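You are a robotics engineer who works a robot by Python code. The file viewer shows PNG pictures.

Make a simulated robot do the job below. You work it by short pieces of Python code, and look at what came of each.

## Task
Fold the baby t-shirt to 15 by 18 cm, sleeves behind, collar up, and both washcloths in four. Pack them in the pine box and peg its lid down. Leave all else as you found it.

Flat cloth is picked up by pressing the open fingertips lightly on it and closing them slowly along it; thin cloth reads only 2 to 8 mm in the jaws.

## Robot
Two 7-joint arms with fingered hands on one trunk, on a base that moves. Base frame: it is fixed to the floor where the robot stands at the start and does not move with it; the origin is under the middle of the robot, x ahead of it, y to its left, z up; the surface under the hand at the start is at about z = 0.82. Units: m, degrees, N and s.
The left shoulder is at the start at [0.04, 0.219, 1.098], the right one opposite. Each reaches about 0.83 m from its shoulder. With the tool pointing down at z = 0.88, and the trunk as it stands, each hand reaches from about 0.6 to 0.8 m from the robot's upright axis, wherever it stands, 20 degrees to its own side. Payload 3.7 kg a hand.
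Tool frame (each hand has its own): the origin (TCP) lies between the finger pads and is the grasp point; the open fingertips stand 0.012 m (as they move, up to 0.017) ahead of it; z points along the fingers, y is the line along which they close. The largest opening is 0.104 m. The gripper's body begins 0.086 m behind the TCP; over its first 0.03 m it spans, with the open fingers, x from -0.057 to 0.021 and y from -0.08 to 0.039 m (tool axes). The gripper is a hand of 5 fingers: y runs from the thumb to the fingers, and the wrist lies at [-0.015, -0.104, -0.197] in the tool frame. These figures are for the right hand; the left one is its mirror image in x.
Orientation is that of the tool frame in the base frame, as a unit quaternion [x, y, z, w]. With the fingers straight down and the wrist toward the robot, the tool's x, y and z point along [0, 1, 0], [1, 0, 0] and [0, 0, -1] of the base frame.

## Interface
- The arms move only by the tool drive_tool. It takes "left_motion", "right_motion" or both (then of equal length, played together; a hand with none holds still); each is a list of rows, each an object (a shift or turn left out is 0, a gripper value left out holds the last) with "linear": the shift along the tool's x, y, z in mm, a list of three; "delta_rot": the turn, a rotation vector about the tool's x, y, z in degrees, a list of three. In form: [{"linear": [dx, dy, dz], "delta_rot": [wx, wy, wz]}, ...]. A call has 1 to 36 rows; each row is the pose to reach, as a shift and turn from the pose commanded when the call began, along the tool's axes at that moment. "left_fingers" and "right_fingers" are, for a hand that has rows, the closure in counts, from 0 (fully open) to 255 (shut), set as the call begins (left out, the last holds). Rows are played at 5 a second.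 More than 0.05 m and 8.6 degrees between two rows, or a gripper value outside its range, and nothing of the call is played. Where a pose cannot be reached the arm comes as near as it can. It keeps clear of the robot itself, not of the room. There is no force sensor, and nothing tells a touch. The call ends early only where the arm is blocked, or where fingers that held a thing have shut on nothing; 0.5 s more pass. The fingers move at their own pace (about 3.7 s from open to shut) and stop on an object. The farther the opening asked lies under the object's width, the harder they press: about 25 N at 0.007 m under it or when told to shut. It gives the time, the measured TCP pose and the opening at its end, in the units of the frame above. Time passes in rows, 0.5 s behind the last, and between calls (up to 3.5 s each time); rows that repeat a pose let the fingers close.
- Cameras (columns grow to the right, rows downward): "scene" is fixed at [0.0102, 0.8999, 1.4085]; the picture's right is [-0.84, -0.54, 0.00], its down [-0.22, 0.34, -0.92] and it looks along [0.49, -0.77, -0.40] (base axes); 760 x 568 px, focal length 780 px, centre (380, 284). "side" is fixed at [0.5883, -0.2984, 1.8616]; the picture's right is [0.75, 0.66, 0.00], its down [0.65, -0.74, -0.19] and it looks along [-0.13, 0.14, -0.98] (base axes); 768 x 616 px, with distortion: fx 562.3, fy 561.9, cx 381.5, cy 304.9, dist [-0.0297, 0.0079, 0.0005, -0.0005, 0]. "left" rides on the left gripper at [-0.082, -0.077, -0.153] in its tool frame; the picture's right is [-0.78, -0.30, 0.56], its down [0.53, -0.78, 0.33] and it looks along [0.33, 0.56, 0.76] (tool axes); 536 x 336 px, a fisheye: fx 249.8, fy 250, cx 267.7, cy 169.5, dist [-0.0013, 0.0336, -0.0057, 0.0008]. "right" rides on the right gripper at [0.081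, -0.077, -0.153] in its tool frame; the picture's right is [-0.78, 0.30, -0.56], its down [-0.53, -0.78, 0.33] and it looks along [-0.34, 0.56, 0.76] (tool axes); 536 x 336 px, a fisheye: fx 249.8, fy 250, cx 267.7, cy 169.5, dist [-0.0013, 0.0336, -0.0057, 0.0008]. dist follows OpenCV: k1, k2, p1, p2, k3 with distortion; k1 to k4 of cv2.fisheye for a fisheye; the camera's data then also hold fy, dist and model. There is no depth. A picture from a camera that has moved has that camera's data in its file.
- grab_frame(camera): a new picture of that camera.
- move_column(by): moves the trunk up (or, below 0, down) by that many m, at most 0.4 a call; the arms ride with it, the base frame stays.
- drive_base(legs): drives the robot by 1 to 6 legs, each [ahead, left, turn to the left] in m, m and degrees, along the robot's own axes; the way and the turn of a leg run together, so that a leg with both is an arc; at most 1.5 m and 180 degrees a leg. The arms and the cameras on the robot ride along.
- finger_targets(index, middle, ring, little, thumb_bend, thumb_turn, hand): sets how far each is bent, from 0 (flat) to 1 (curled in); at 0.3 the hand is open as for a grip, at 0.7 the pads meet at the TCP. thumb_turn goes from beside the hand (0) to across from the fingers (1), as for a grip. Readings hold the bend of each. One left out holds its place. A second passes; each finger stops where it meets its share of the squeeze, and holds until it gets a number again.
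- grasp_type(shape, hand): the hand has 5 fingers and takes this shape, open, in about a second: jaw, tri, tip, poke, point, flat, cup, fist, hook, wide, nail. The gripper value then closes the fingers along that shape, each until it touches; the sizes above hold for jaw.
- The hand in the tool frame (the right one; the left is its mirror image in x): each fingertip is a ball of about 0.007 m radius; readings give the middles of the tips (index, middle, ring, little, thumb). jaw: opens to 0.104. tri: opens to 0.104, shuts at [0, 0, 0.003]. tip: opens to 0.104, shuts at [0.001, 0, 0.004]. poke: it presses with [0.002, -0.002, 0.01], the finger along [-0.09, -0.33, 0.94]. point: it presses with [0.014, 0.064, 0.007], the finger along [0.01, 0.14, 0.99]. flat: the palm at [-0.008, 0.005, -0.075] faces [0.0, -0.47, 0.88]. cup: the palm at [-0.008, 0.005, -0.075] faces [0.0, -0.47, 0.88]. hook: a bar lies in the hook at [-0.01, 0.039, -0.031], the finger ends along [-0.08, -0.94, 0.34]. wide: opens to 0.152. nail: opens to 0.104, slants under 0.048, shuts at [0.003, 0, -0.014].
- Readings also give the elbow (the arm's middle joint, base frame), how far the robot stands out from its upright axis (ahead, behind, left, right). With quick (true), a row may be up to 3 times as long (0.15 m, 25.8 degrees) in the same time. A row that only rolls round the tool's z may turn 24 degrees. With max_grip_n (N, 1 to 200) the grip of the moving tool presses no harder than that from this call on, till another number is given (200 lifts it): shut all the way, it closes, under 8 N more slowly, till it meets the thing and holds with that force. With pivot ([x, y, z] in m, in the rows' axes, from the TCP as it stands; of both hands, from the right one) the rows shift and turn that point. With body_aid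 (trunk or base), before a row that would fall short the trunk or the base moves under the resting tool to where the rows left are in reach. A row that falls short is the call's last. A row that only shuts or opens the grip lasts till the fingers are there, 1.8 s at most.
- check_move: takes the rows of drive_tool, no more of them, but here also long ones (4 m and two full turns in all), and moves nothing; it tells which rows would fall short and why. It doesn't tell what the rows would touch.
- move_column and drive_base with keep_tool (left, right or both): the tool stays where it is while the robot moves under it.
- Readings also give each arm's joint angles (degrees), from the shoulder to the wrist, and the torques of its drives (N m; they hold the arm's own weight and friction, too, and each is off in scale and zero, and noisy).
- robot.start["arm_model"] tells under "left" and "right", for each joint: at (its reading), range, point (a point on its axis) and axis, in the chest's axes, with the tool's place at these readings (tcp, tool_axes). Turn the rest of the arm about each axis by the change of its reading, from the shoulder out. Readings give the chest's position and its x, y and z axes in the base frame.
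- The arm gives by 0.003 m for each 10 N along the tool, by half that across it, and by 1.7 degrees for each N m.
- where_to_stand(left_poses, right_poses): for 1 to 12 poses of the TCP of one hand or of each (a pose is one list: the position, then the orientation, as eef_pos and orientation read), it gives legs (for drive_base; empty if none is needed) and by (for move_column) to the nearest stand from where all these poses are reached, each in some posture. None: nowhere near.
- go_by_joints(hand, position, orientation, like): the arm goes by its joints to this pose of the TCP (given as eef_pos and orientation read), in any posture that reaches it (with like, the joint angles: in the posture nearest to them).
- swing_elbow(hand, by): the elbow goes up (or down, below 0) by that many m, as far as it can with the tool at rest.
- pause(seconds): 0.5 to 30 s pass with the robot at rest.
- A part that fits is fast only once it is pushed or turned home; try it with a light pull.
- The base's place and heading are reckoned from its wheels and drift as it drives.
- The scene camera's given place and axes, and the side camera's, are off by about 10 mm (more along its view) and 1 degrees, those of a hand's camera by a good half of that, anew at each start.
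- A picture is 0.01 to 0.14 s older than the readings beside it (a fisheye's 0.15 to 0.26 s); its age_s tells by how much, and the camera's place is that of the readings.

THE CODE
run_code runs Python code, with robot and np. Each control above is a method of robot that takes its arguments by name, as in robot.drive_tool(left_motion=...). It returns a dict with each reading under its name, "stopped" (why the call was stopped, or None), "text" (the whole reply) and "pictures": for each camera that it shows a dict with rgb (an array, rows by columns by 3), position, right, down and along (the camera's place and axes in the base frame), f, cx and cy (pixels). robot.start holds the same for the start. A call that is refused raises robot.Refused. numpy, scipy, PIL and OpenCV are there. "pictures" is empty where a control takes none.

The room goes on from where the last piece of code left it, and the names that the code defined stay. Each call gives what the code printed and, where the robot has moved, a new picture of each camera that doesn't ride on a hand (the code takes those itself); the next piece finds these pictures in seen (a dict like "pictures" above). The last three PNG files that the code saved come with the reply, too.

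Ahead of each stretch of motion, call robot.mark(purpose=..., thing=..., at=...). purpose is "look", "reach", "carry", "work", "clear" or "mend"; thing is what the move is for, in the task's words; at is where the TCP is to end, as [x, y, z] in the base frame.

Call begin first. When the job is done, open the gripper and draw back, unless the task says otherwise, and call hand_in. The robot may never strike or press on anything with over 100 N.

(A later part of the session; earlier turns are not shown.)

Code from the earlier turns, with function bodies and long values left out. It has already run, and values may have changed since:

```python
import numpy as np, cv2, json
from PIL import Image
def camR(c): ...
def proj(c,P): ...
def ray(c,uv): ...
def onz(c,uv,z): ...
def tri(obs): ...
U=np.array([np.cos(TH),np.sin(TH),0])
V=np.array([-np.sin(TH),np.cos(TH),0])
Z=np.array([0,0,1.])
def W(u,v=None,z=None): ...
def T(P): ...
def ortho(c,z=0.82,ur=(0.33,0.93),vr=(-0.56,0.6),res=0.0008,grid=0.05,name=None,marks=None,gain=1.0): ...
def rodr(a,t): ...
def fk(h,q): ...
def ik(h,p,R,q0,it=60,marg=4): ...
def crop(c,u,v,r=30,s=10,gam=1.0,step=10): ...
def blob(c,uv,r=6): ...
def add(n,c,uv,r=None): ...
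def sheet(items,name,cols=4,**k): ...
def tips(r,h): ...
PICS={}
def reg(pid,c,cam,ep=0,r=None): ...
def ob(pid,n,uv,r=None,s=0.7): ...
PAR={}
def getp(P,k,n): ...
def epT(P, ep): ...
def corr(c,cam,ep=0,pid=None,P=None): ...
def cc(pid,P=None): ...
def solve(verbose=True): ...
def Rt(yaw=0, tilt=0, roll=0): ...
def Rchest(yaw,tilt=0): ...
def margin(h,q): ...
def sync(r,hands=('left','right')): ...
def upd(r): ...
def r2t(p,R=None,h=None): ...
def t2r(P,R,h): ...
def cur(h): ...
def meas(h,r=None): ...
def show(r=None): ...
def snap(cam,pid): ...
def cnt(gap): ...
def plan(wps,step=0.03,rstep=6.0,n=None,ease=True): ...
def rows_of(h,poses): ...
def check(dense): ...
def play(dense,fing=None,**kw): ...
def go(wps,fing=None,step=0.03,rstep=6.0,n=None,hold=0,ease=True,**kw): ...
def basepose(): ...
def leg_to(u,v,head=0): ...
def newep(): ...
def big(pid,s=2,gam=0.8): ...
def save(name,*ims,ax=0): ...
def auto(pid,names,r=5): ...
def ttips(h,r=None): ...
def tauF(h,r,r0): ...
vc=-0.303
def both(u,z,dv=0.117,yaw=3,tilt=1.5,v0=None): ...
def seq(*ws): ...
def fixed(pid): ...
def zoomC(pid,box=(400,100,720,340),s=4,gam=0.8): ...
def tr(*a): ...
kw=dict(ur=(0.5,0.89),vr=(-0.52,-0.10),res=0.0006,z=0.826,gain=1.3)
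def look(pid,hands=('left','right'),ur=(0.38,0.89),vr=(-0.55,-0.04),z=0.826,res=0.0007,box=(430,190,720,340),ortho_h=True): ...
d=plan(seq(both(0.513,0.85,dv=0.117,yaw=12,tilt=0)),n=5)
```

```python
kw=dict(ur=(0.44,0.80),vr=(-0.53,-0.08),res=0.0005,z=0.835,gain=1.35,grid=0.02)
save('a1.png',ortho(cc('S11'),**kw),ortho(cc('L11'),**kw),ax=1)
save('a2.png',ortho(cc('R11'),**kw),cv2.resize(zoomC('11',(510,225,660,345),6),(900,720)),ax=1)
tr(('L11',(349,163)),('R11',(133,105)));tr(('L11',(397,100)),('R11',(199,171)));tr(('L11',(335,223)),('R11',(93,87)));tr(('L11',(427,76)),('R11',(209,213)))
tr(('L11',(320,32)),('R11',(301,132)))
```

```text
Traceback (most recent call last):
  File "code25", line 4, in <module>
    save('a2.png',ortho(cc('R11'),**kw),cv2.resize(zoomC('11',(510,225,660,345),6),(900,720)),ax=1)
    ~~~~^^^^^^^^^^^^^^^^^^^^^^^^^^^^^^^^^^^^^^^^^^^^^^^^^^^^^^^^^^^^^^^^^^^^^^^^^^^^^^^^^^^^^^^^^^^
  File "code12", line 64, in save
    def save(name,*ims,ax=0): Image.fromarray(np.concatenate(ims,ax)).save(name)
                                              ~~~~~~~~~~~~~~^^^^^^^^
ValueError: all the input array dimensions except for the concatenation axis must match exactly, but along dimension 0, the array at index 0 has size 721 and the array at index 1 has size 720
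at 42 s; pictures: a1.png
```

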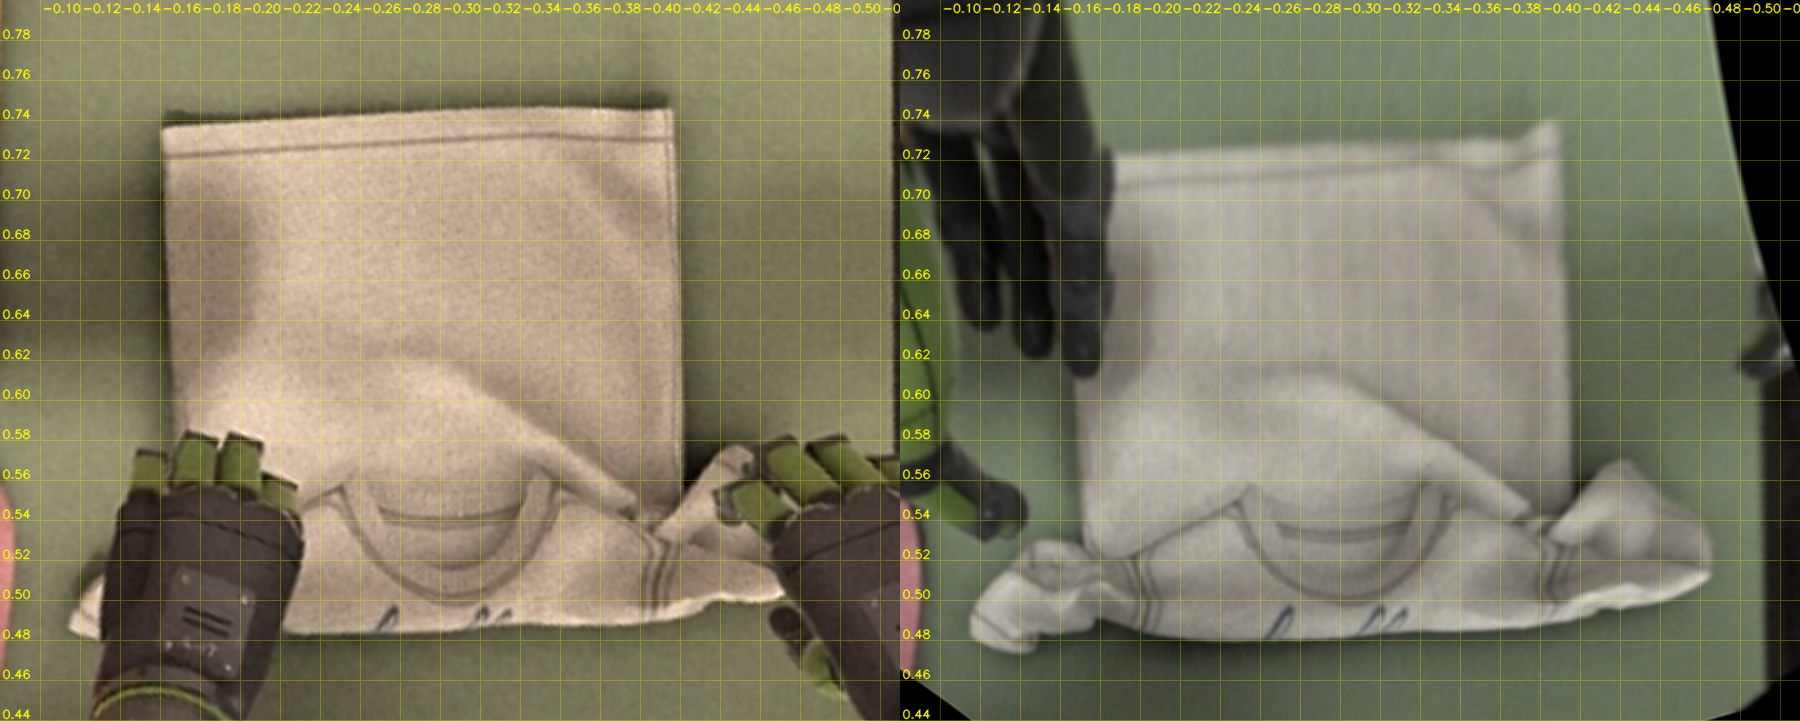

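```python
def save(name,*ims,ax=0):
    o=1-ax; m=max(i.shape[o] for i in ims); ims=[np.pad(i,[(0,m-i.shape[0]) if o==0 else (0,0),(0,m-i.shape[1]) if o==1 else (0,0),(0,0)]) for i in ims]
    Image.fromarray(np.concatenate(ims,ax)).save(name)
def grid_pts(ur,vr,res):
    us=np.arange(ur[1],ur[0],-res); vs=np.arange(vr[1],vr[0],-res); VV,UU=np.meshgrid(vs,us); return UU,VV
def warp(c,UU,VV,z):
    P=UU[...,None]*U+VV[...,None]*V+np.asarray(z)[...,None]*Z; uv=proj(c,P).astype(np.float32)
    return cv2.remap(c['rgb'],uv[...,0],uv[...,1],cv2.INTER_CUBIC)
def height(pids,u,v,r=0.012,zs=np.arange(0.815,0.89,0.001)):
    UU,VV=grid_pts((u-r,u+r),(v-r,v+r),0.0008); cs=[cc(p) for p in pids]; sc=[]
    for z in zs:
        g=[warp(c,UU,VV,z).astype(np.float32).mean(2) for c in cs]; g=[cv2.GaussianBlur(x,(0,0),1.0) for x in g]; g=[(x-x.mean())/(x.std()+1e-6) for x in g]
        sc.append(np.mean([np.mean(g[i]*g[j]) for i in range(len(g)) for j in range(i)]))
    i=int(np.argmax(sc)); return round(zs[i],4),round(float(sc[i]),2)
for u,v in [(0.54,-0.305),(0.505,-0.305),(0.55,-0.255),(0.55,-0.352),(0.52,-0.265),(0.52,-0.345),(0.51,-0.205),(0.52,-0.405),(0.73,-0.3),(0.735,-0.41),(0.58,-0.345)]:
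    print(u,v,height(['L11','R11'],u,v))
save('a2.png',ortho(cc('R11'),**kw),zoomC('11',(510,225,660,345),6),ax=1)
```

```text
0.54 -0.305 (np.float64(0.824), 0.99)
0.505 -0.305 (np.float64(0.837), 0.96)
0.55 -0.255 (np.float64(0.828), 0.89)
0.55 -0.352 (np.float64(0.83), 0.63)
0.52 -0.265 (np.float64(0.828), 0.96)
0.52 -0.345 (np.float64(0.837), 0.96)
0.51 -0.205 (np.float64(0.83), 0.88)
0.52 -0.405 (np.float64(0.832), 0.96)
0.73 -0.3 (np.float64(0.837), 0.94)
0.735 -0.41 (np.float64(0.829), 0.96)
0.58 -0.345 (np.float64(0.829), 0.98)
at 42 s; pictures: a2.png
```

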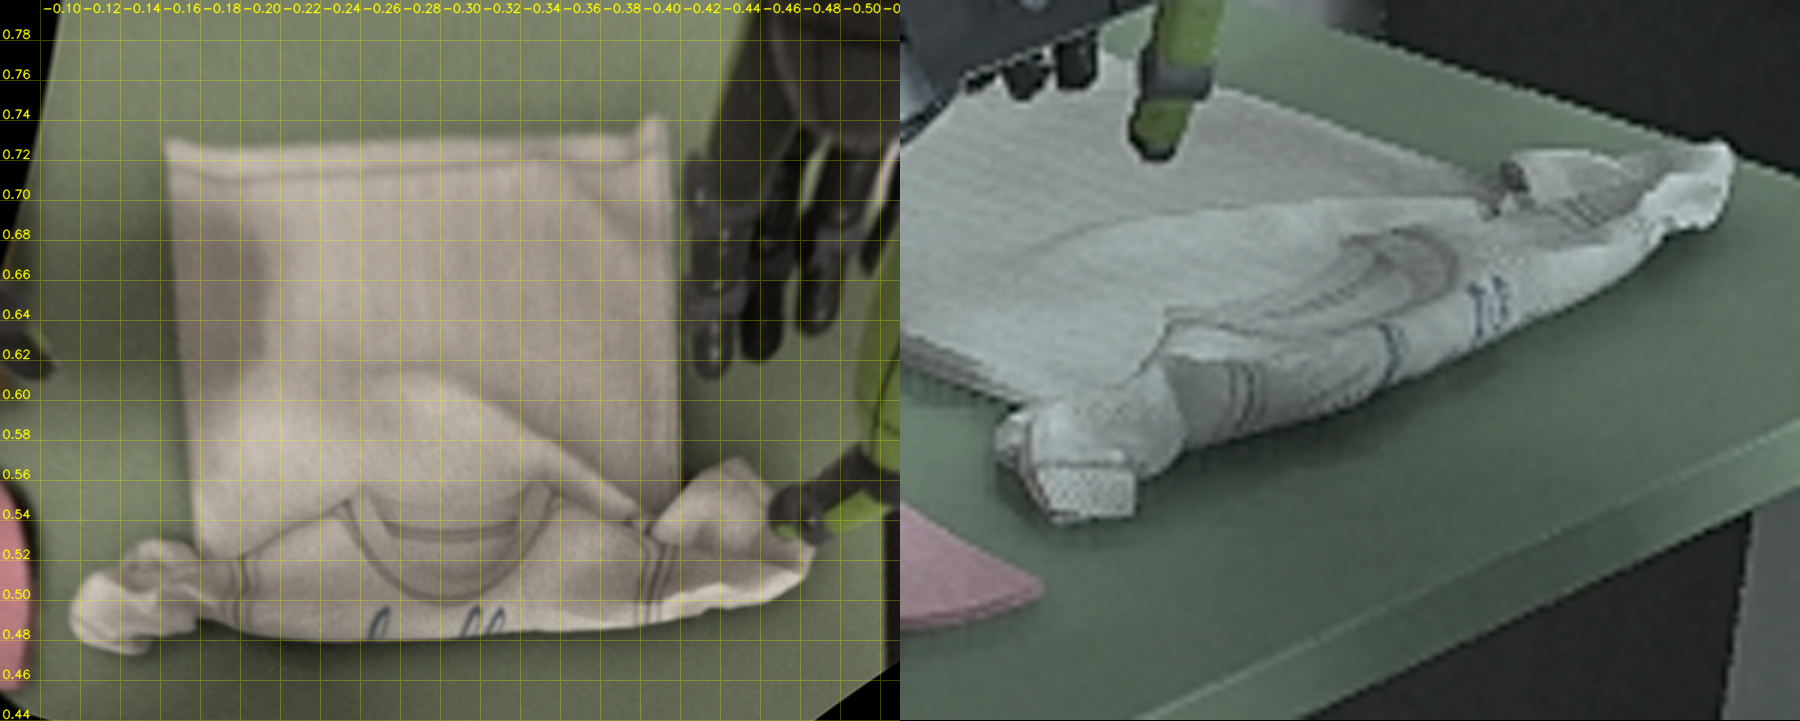

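```python
robot.mark(purpose='reach',thing='baby t-shirt collar',at=W(0.528,-0.303,0.834).tolist())
r=upd(robot.drive_base(legs=[[-0.07,0,0]])); newep(); sync(r); show()
d=plan({'left':[((0.56,-0.12,0.95),Rt(-35)),((0.64,-0.10,0.95),Rt(-50)),((0.68,-0.11,0.95),Rt(-60))],
        'right':[((0.49,-0.38,0.925),Rt(15)),((0.527,-0.305,0.885),Rt(5)),((0.527,-0.303,0.858),Rt(5,1.5))]},step=0.025); print(check(d)[:300])
r=play(d,fing={'right':cnt(0.028)}); show(); rfree=r
look('12',box=None); print(ttips('right'))
```

```text
t 43.3 stopped None chest [-0.0251, -0.3078, 1.1982] base [-0.0257, -0.3119, -19.0]
left at [ 0.4583 -0.1769  0.9298] cmd [ 0.4583 -0.1769  0.9298] gap 0.0389 q [55.0, 49.0, -69.0, 137.0, 38.0, -83.0, 60.0] tau [9.8, 0.69, 6.42, 1.88, -0.67, 0.44, 0.11]
right at [ 0.4587 -0.4264  0.9303] cmd [ 0.4587 -0.4264  0.9303] gap 0.0405 q [66.0, 56.0, -81.0, 137.0, 40.0, -75.0, 64.0] tau [10.6, 0.96, 4.09, 0.69, -0.37, 0.27, -0.09]
every row is in reach
left fingertips at the last pose, as now bent (base frame): [[0.603, -0.363, 0.947], [0.619, -0.36, 0.947], [0.635, -0.358, 0.951], [0.65, -0.357, 0.963], [0.598, -0.308, 0.948]]
right fingertips at the last pose, as now bent (base frame): [[0.424, -0.468, 0.852], [0.419, -0.48
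t 47.0 stopped None chest [-0.0215, -0.3079, 1.1978] base [-0.0254, -0.3119, -19.0]
left at [ 0.681  -0.1087  0.9497] cmd [ 0.68 -0.11  0.95] gap 0.0389 q [70.0, 36.0, -61.0, 69.0, 90.0, -68.0, -36.0] tau [15.31, 1.05, 6.85, 2.48, 0.33, 0.56, 0.19]
right at [ 0.5274 -0.303   0.8573] cmd [ 0.527 -0.303  0.858] gap 0.0283 q [61.0, 24.0, -86.0, 111.0, 24.0, -86.0, 82.0] tau [12.91, -0.45, 4.41, 1.99, -0.6, 0.06, -0.04]
[[ 0.5484 -0.2949  0.8537]
 [ 0.5504 -0.3121  0.8541]
 [ 0.552  -0.3295  0.8583]
 [ 0.5552 -0.3434  0.8692]
 [ 0.5061 -0.3049  0.8547]]
at 47 s; pictures: scene, side, h12.png
```

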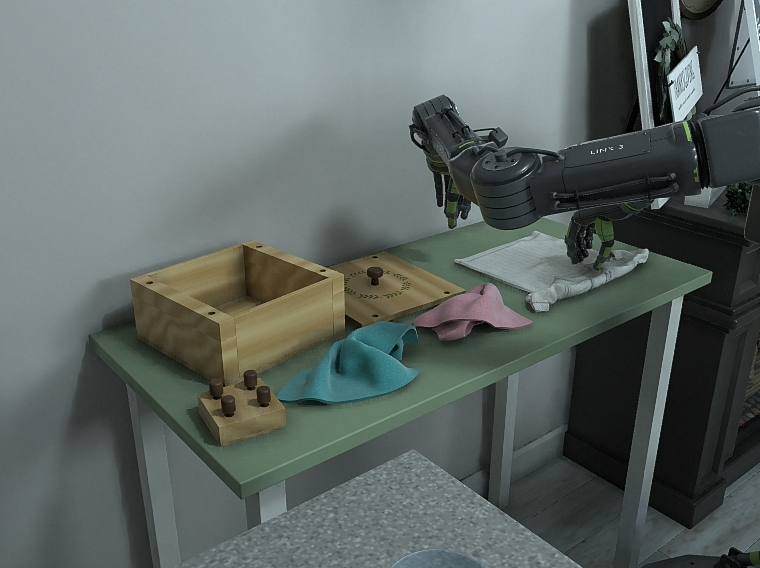

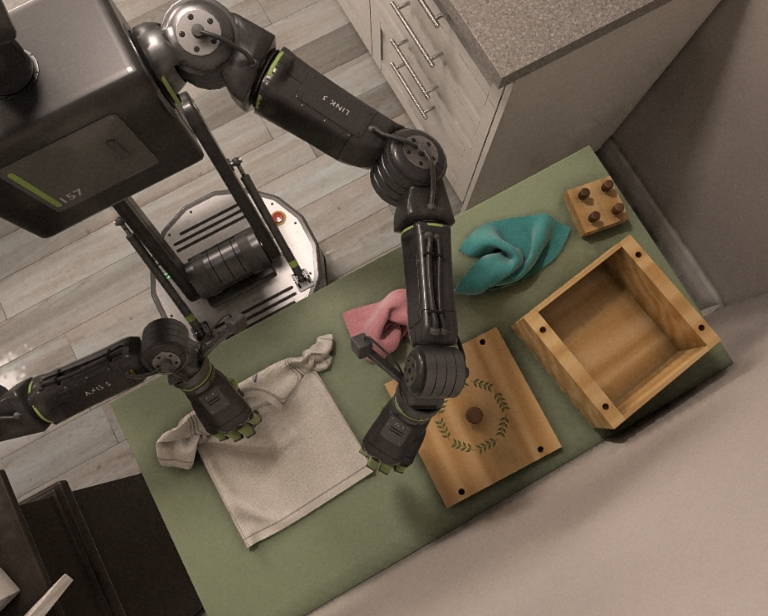

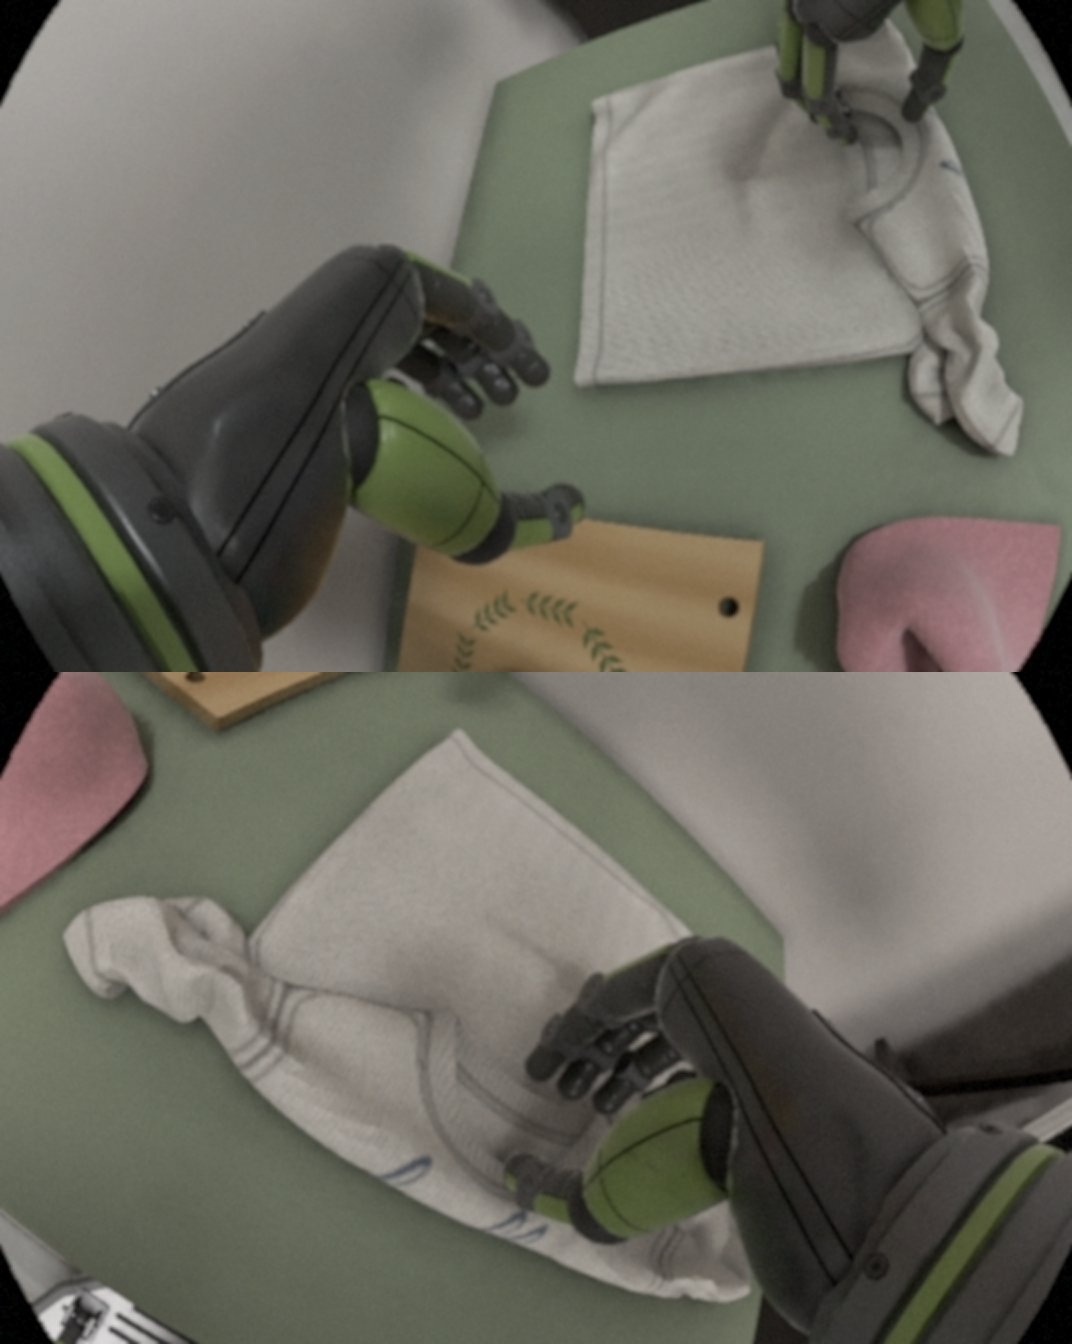

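```python
ob('L12','lNR',(364,303.5),7); ob('L12','tBR',(248.5,40.5),s=1.5); ob('R12','tBR',(392,132),s=1.5)
ob('S12','hL12',(374.7,470.7),s=1); ob('L12','hL12',(287,193),s=1); ob('R12','hL12',(229,28.5),s=1); ob('C12','hL12',(454.5,260.5),s=1.2)
solve(False); print(PAR[('ep',1)],PAR[('ep',2)],T(PAR[('pt','hL12')])); show()
kw=dict(ur=(0.45,0.62),vr=(-0.42,-0.19),res=0.0003,z=0.828,gain=1.4,grid=0.02,marks=ttips('right'))
save('a1.png',ortho(cc('R12'),**kw),ortho(cc('L12'),**kw),ax=1)
```

```text
[ 0.0002  0.0051 -0.0034] [-0.0009  0.007  -0.0075] [ 0.7387 -0.1621  0.8283]
t 47.0 stopped None chest [-0.0215, -0.3079, 1.1978] base [-0.0254, -0.3119, -19.0]
left at [ 0.6801 -0.1104  0.9495] cmd [ 0.6791 -0.1117  0.9498] gap 0.0389 q [70.0, 36.0, -61.0, 69.0, 90.0, -68.0, -36.0] tau [15.31, 1.05, 6.85, 2.48, 0.33, 0.56, 0.19]
right at [ 0.526  -0.3046  0.8575] cmd [ 0.5256 -0.3046  0.8582] gap 0.0283 q [61.0, 24.0, -86.0, 111.0, 24.0, -86.0, 82.0] tau [12.91, -0.45, 4.41, 1.99, -0.6, 0.06, -0.04]
at 47 s; pictures: a1.png
```

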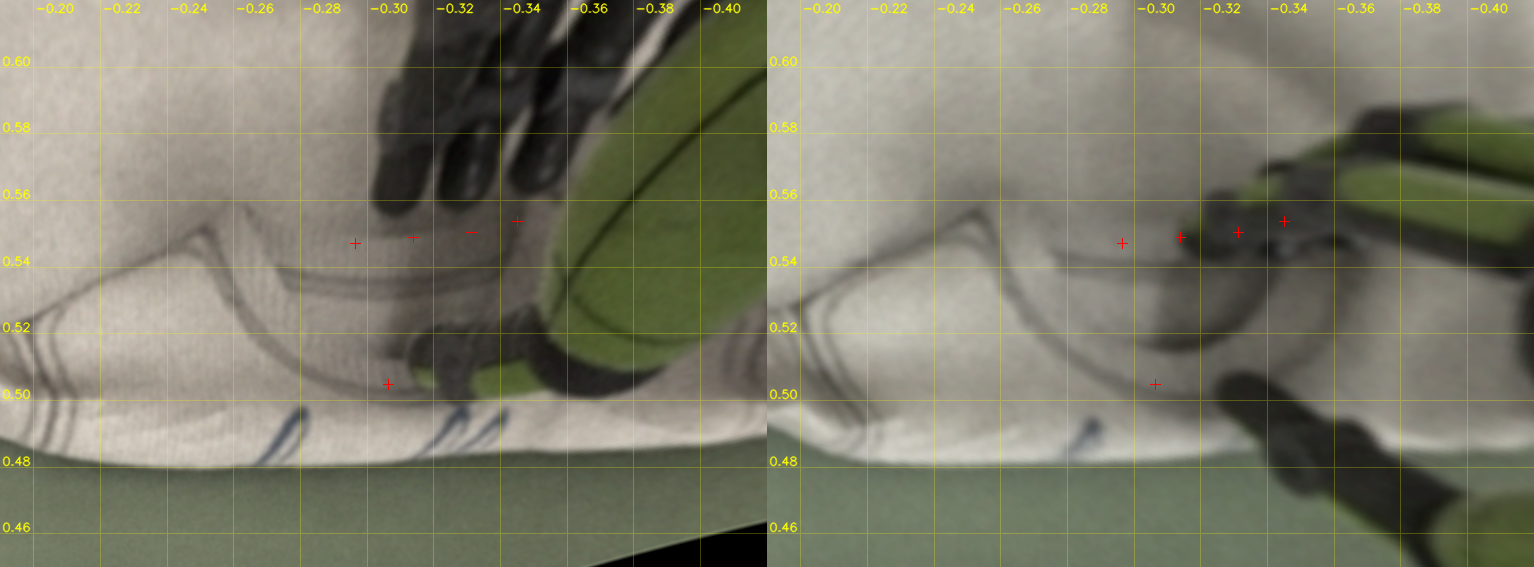

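```python
r=go({'right':[((0.523,-0.303,0.834),Rt(3,1.5))]},n=5); show(); print(tauF('right',r,rfree))
snap('right','R13'); snap('left','L13'); save('h1.png',big('L13'),big('R13'))
```

```text
t 48.3 stopped None chest [-0.0221, -0.3078, 1.1988] base [-0.0254, -0.3119, -19.0]
left at [ 0.6797 -0.1106  0.9497] cmd [ 0.6791 -0.1117  0.9498] gap 0.0389 q [69.0, 36.0, -61.0, 69.0, 90.0, -68.0, -36.0] tau [15.3, -0.03, 6.96, 1.76, 0.38, 0.56, 0.11]
right at [ 0.5235 -0.3028  0.8352] cmd [ 0.523 -0.303  0.834] gap 0.0288 q [59.0, 23.0, -88.0, 108.0, 21.0, -84.0, 85.0] tau [11.47, -1.34, 3.3, 1.28, -0.04, 0.07, -0.07]
[-1.1271 -2.5161  4.8818]
at 48 s; pictures: scene, side, h1.png
```

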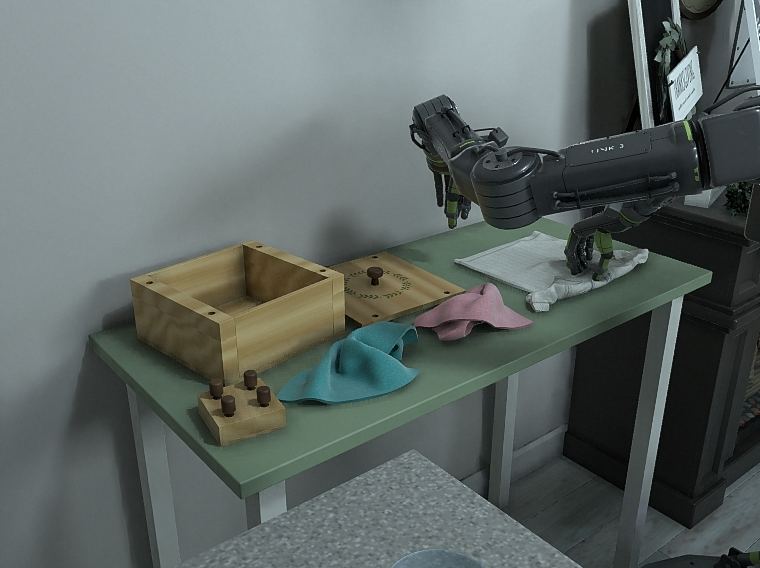

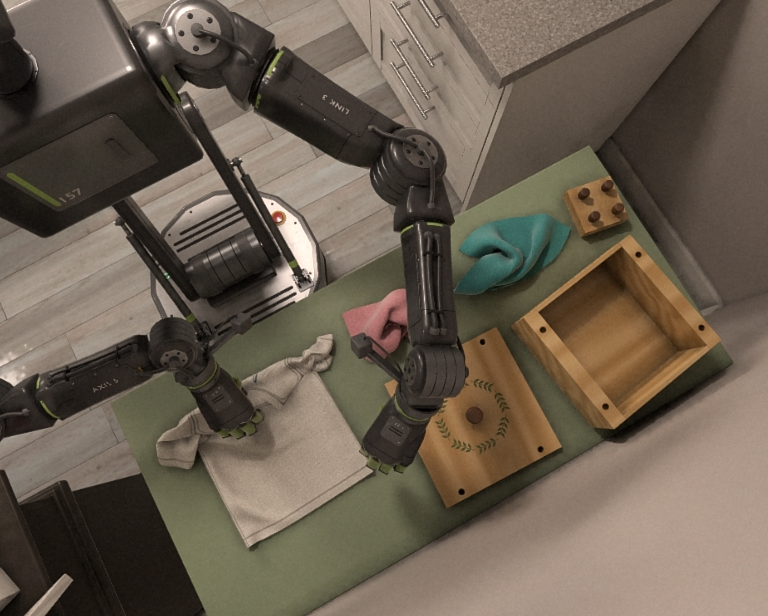

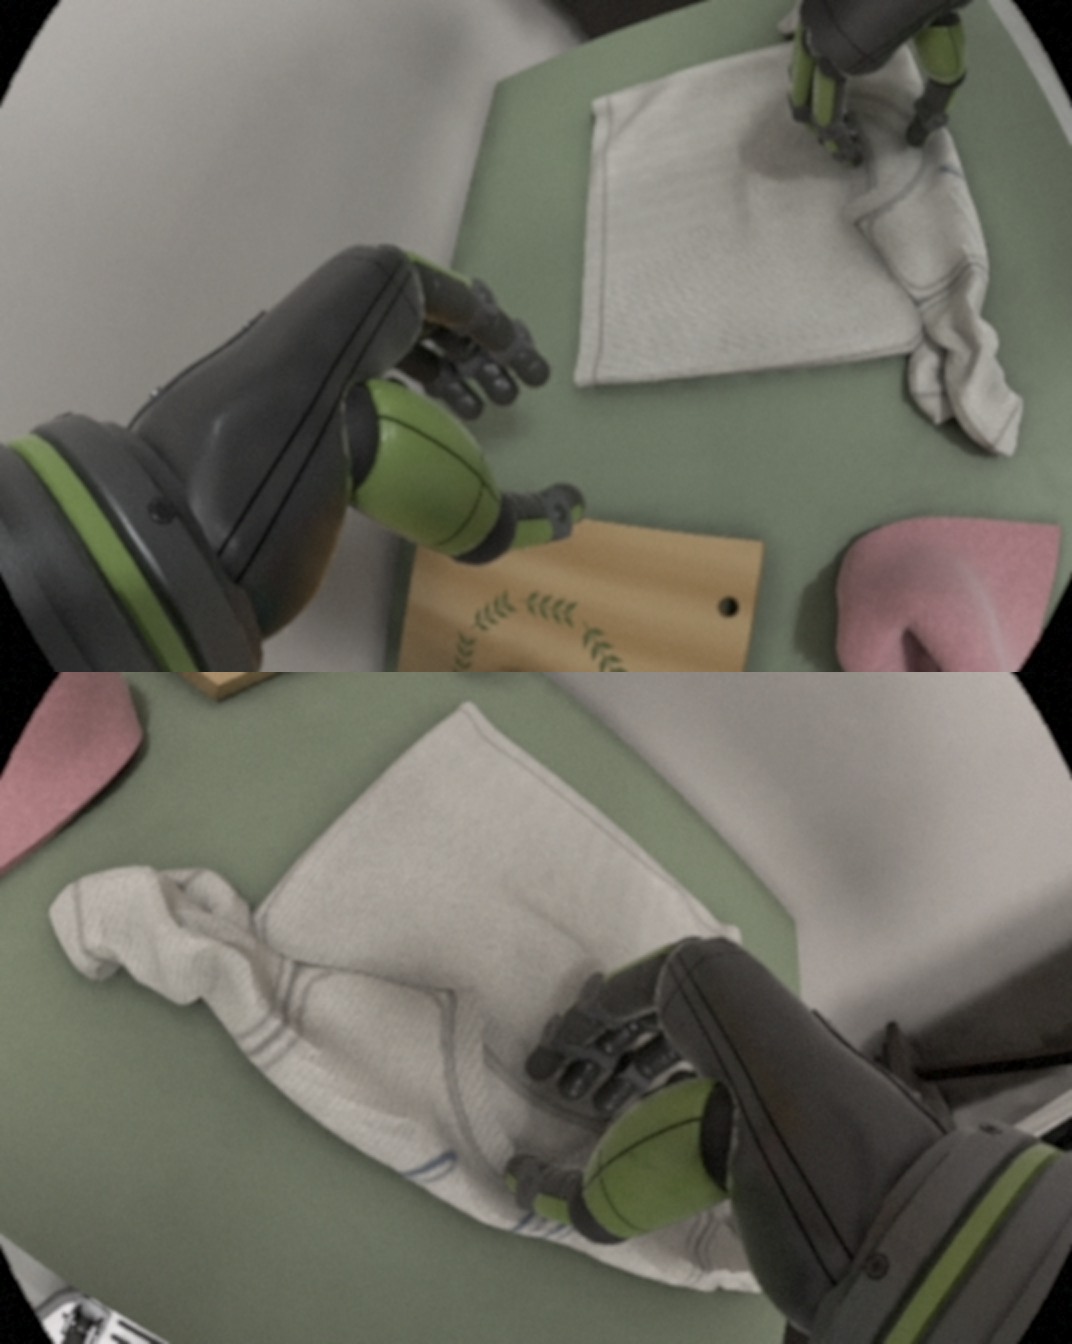

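```python
r=go({'right':[((0.523,-0.303,0.835),Rt(3,1.5))]},n=1,hold=5,fing={'right':255}); show(); print(r['right_bend'])
snap('right','R14a')
robot.mark(purpose='work',thing='baby t-shirt collar',at=W(0.44,-0.303,0.845).tolist())
r=go({'right':[((0.521,-0.303,0.848),Rt(3,1.5)),((0.51,-0.303,0.865),Rt(3,0))]},n=5); show(); print(r['right_bend'])
snap('right','R14'); snap('left','L14'); save('h1.png',big('R14a')); save('h2.png',big('L14'),big('R14'))
```

```text
t 50.0 stopped None chest [-0.022, -0.3075, 1.1987] base [-0.0254, -0.3119, -19.0]
left at [ 0.6799 -0.1103  0.9496] cmd [ 0.6791 -0.1117  0.9498] gap 0.0389 q [69.0, 36.0, -61.0, 68.0, 90.0, -68.0, -36.0] tau [15.65, 0.52, 7.22, 1.88, 0.36, 0.56, 0.13]
right at [ 0.5235 -0.302   0.836 ] cmd [ 0.523 -0.303  0.835] gap 0.0 q [59.0, 23.0, -88.0, 108.0, 21.0, -84.0, 84.0] tau [11.34, -0.07, 3.2, 1.5, -0.39, -0.18, -0.02]
[0.7, 0.71, 0.72, 0.72, 0.7, 1.0]
t 51.5 stopped None chest [-0.0217, -0.3076, 1.1988] base [-0.0254, -0.3119, -19.0]
left at [ 0.6801 -0.1103  0.9495] cmd [ 0.6791 -0.1117  0.9498] gap 0.0389 q [69.0, 36.0, -61.0, 69.0, 90.0, -68.0, -36.0] tau [15.51, 0.1, 7.02, 2.08, 0.37, 0.58, 0.16]
right at [ 0.5108 -0.303   0.8648] cmd [ 0.51  -0.303  0.865] gap 0.0 q [60.0, 23.0, -86.0, 113.0, 25.0, -90.0, 84.0] tau [13.81, -1.4, 4.64, 1.61, -0.49, -0.02, -0.05]
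[0.7, 0.71, 0.72, 0.72, 0.7, 1.0]
at 52 s; pictures: scene, side, h1.png, h2.png
```

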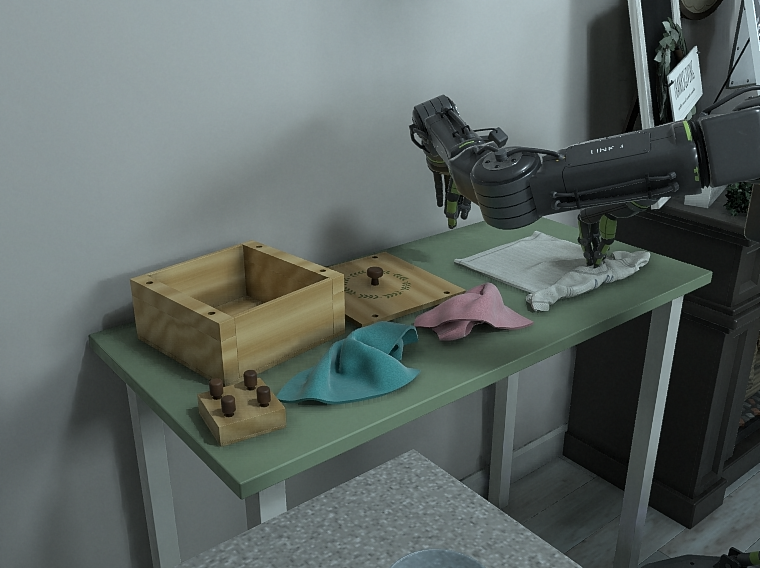

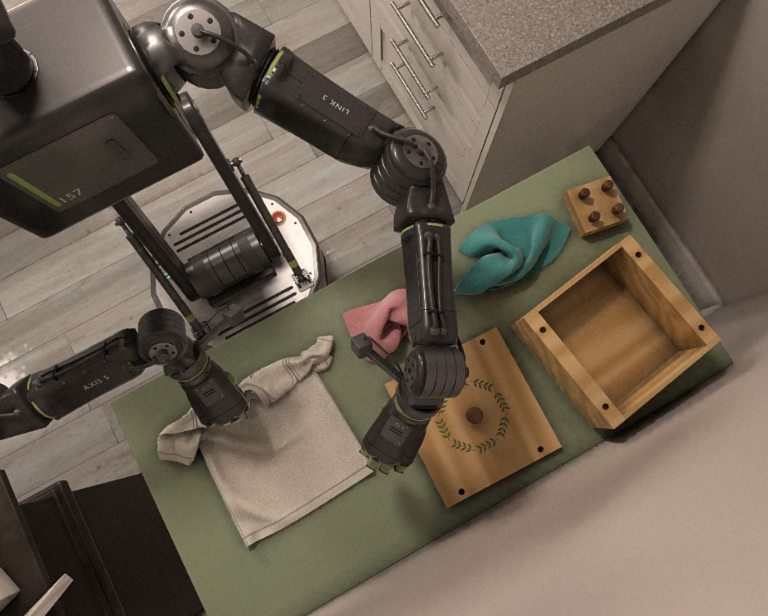

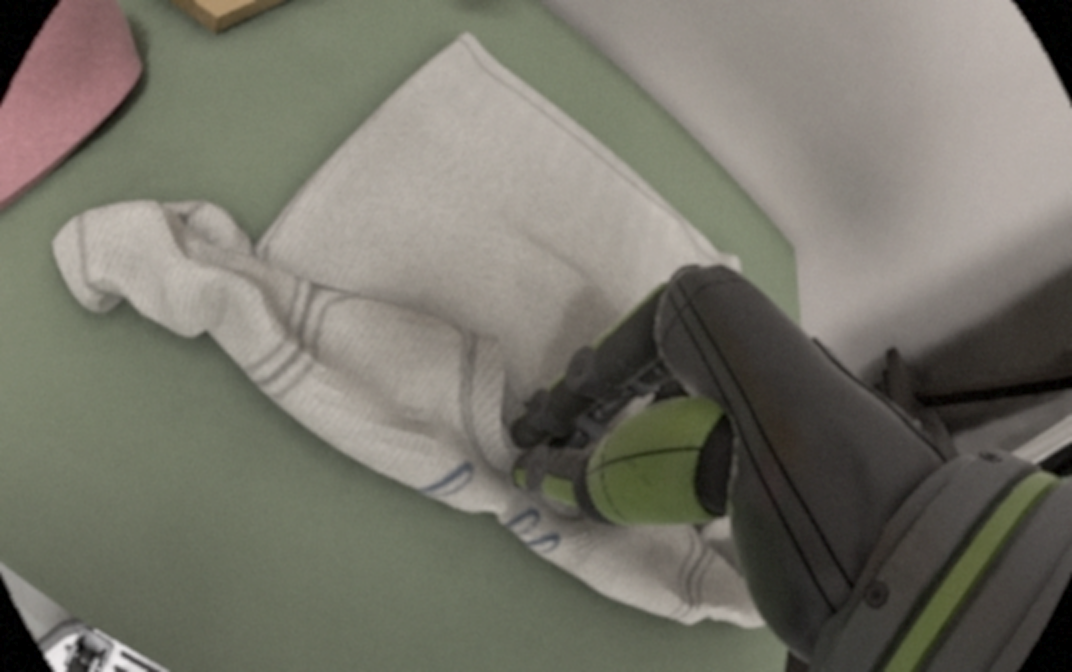

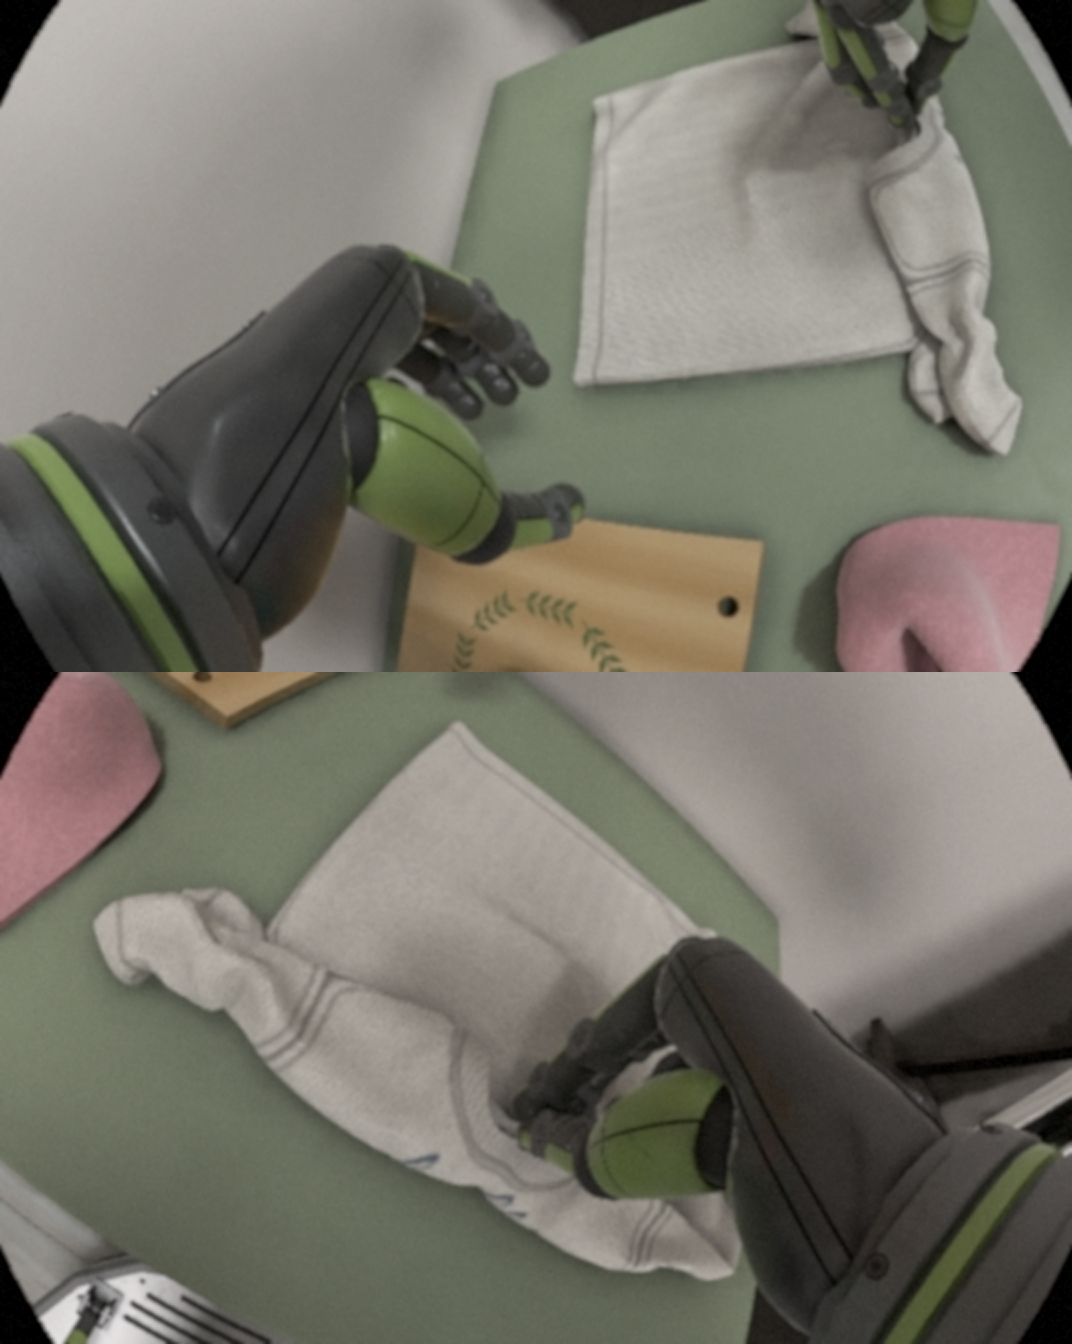

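```python
fixed('14')
save('z.png',np.hstack([crop(PICS['R14']['c'],255,228,r=40,s=8,gam=0.7,step=20),crop(PICS['L14']['c'],455,72,r=40,s=8,gam=0.7,step=20),crop(PICS['C14']['c'],592,265,r=40,s=8,gam=0.7,step=20)]))
for u,v in [(0.505,-0.28),(0.52,-0.27),(0.535,-0.255),(0.49,-0.29),(0.51,-0.205)]:
    print(u,v,height(['L14','R14'],u,v,r=0.01))
```

```text
0.505 -0.28 (np.float64(0.865), 0.49)
0.52 -0.27 (np.float64(0.819), 0.67)
0.535 -0.255 (np.float64(0.826), 0.97)
0.49 -0.29 (np.float64(0.888), 0.44)
0.51 -0.205 (np.float64(0.829), 0.63)
at 52 s; pictures: z.png
```

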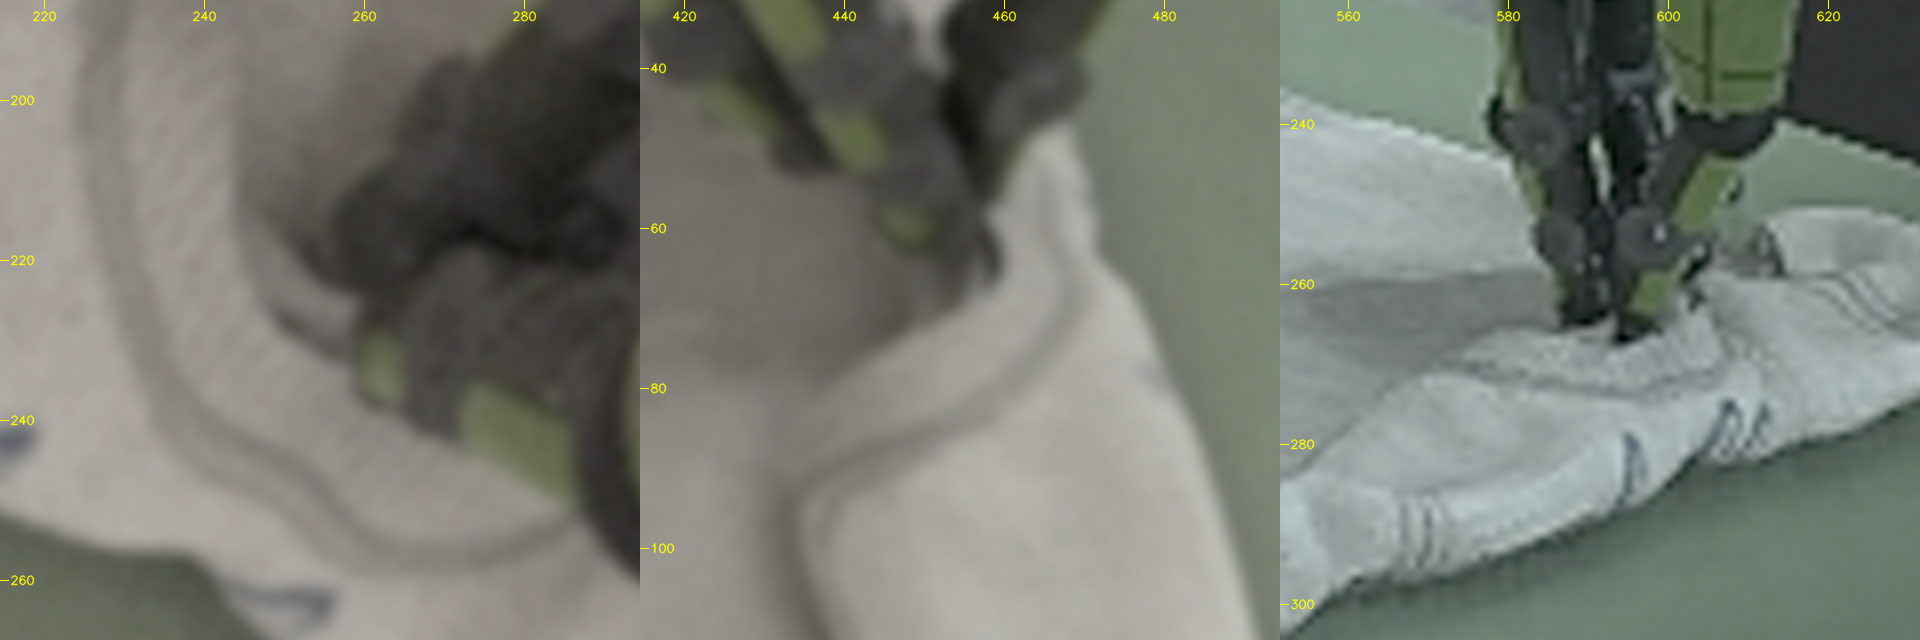

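```python
d=plan({'right':[((0.48,-0.304,0.878),Rt(8,-2)),((0.445,-0.305,0.868),Rt(12,-3)),((0.422,-0.305,0.848),Rt(15,-3))]},step=0.012); print(check(d)[:100])
r=play(d); show(); look('15',box=(430,200,720,340))
```

```text
every row is in reach
right fingertips at the last pose, as now bent (base frame): [[0.3, -0.427, 0.
t 54.1 stopped None chest [-0.0219, -0.3076, 1.1983] base [-0.0254, -0.3119, -19.0]
left at [ 0.6801 -0.1106  0.9495] cmd [ 0.6791 -0.1117  0.9498] gap 0.0389 q [70.0, 36.0, -61.0, 68.0, 90.0, -68.0, -36.0] tau [15.77, 0.69, 7.15, 2.28, 0.36, 0.58, 0.16]
right at [ 0.4224 -0.3056  0.8476] cmd [ 0.422 -0.305  0.848] gap 0.0 q [57.0, 27.0, -92.0, 126.0, 22.0, -90.0, 83.0] tau [10.83, -0.91, 3.68, 2.46, -0.46, -0.04, -0.03]
at 54 s; pictures: scene, side, h15.png, c15.png
```

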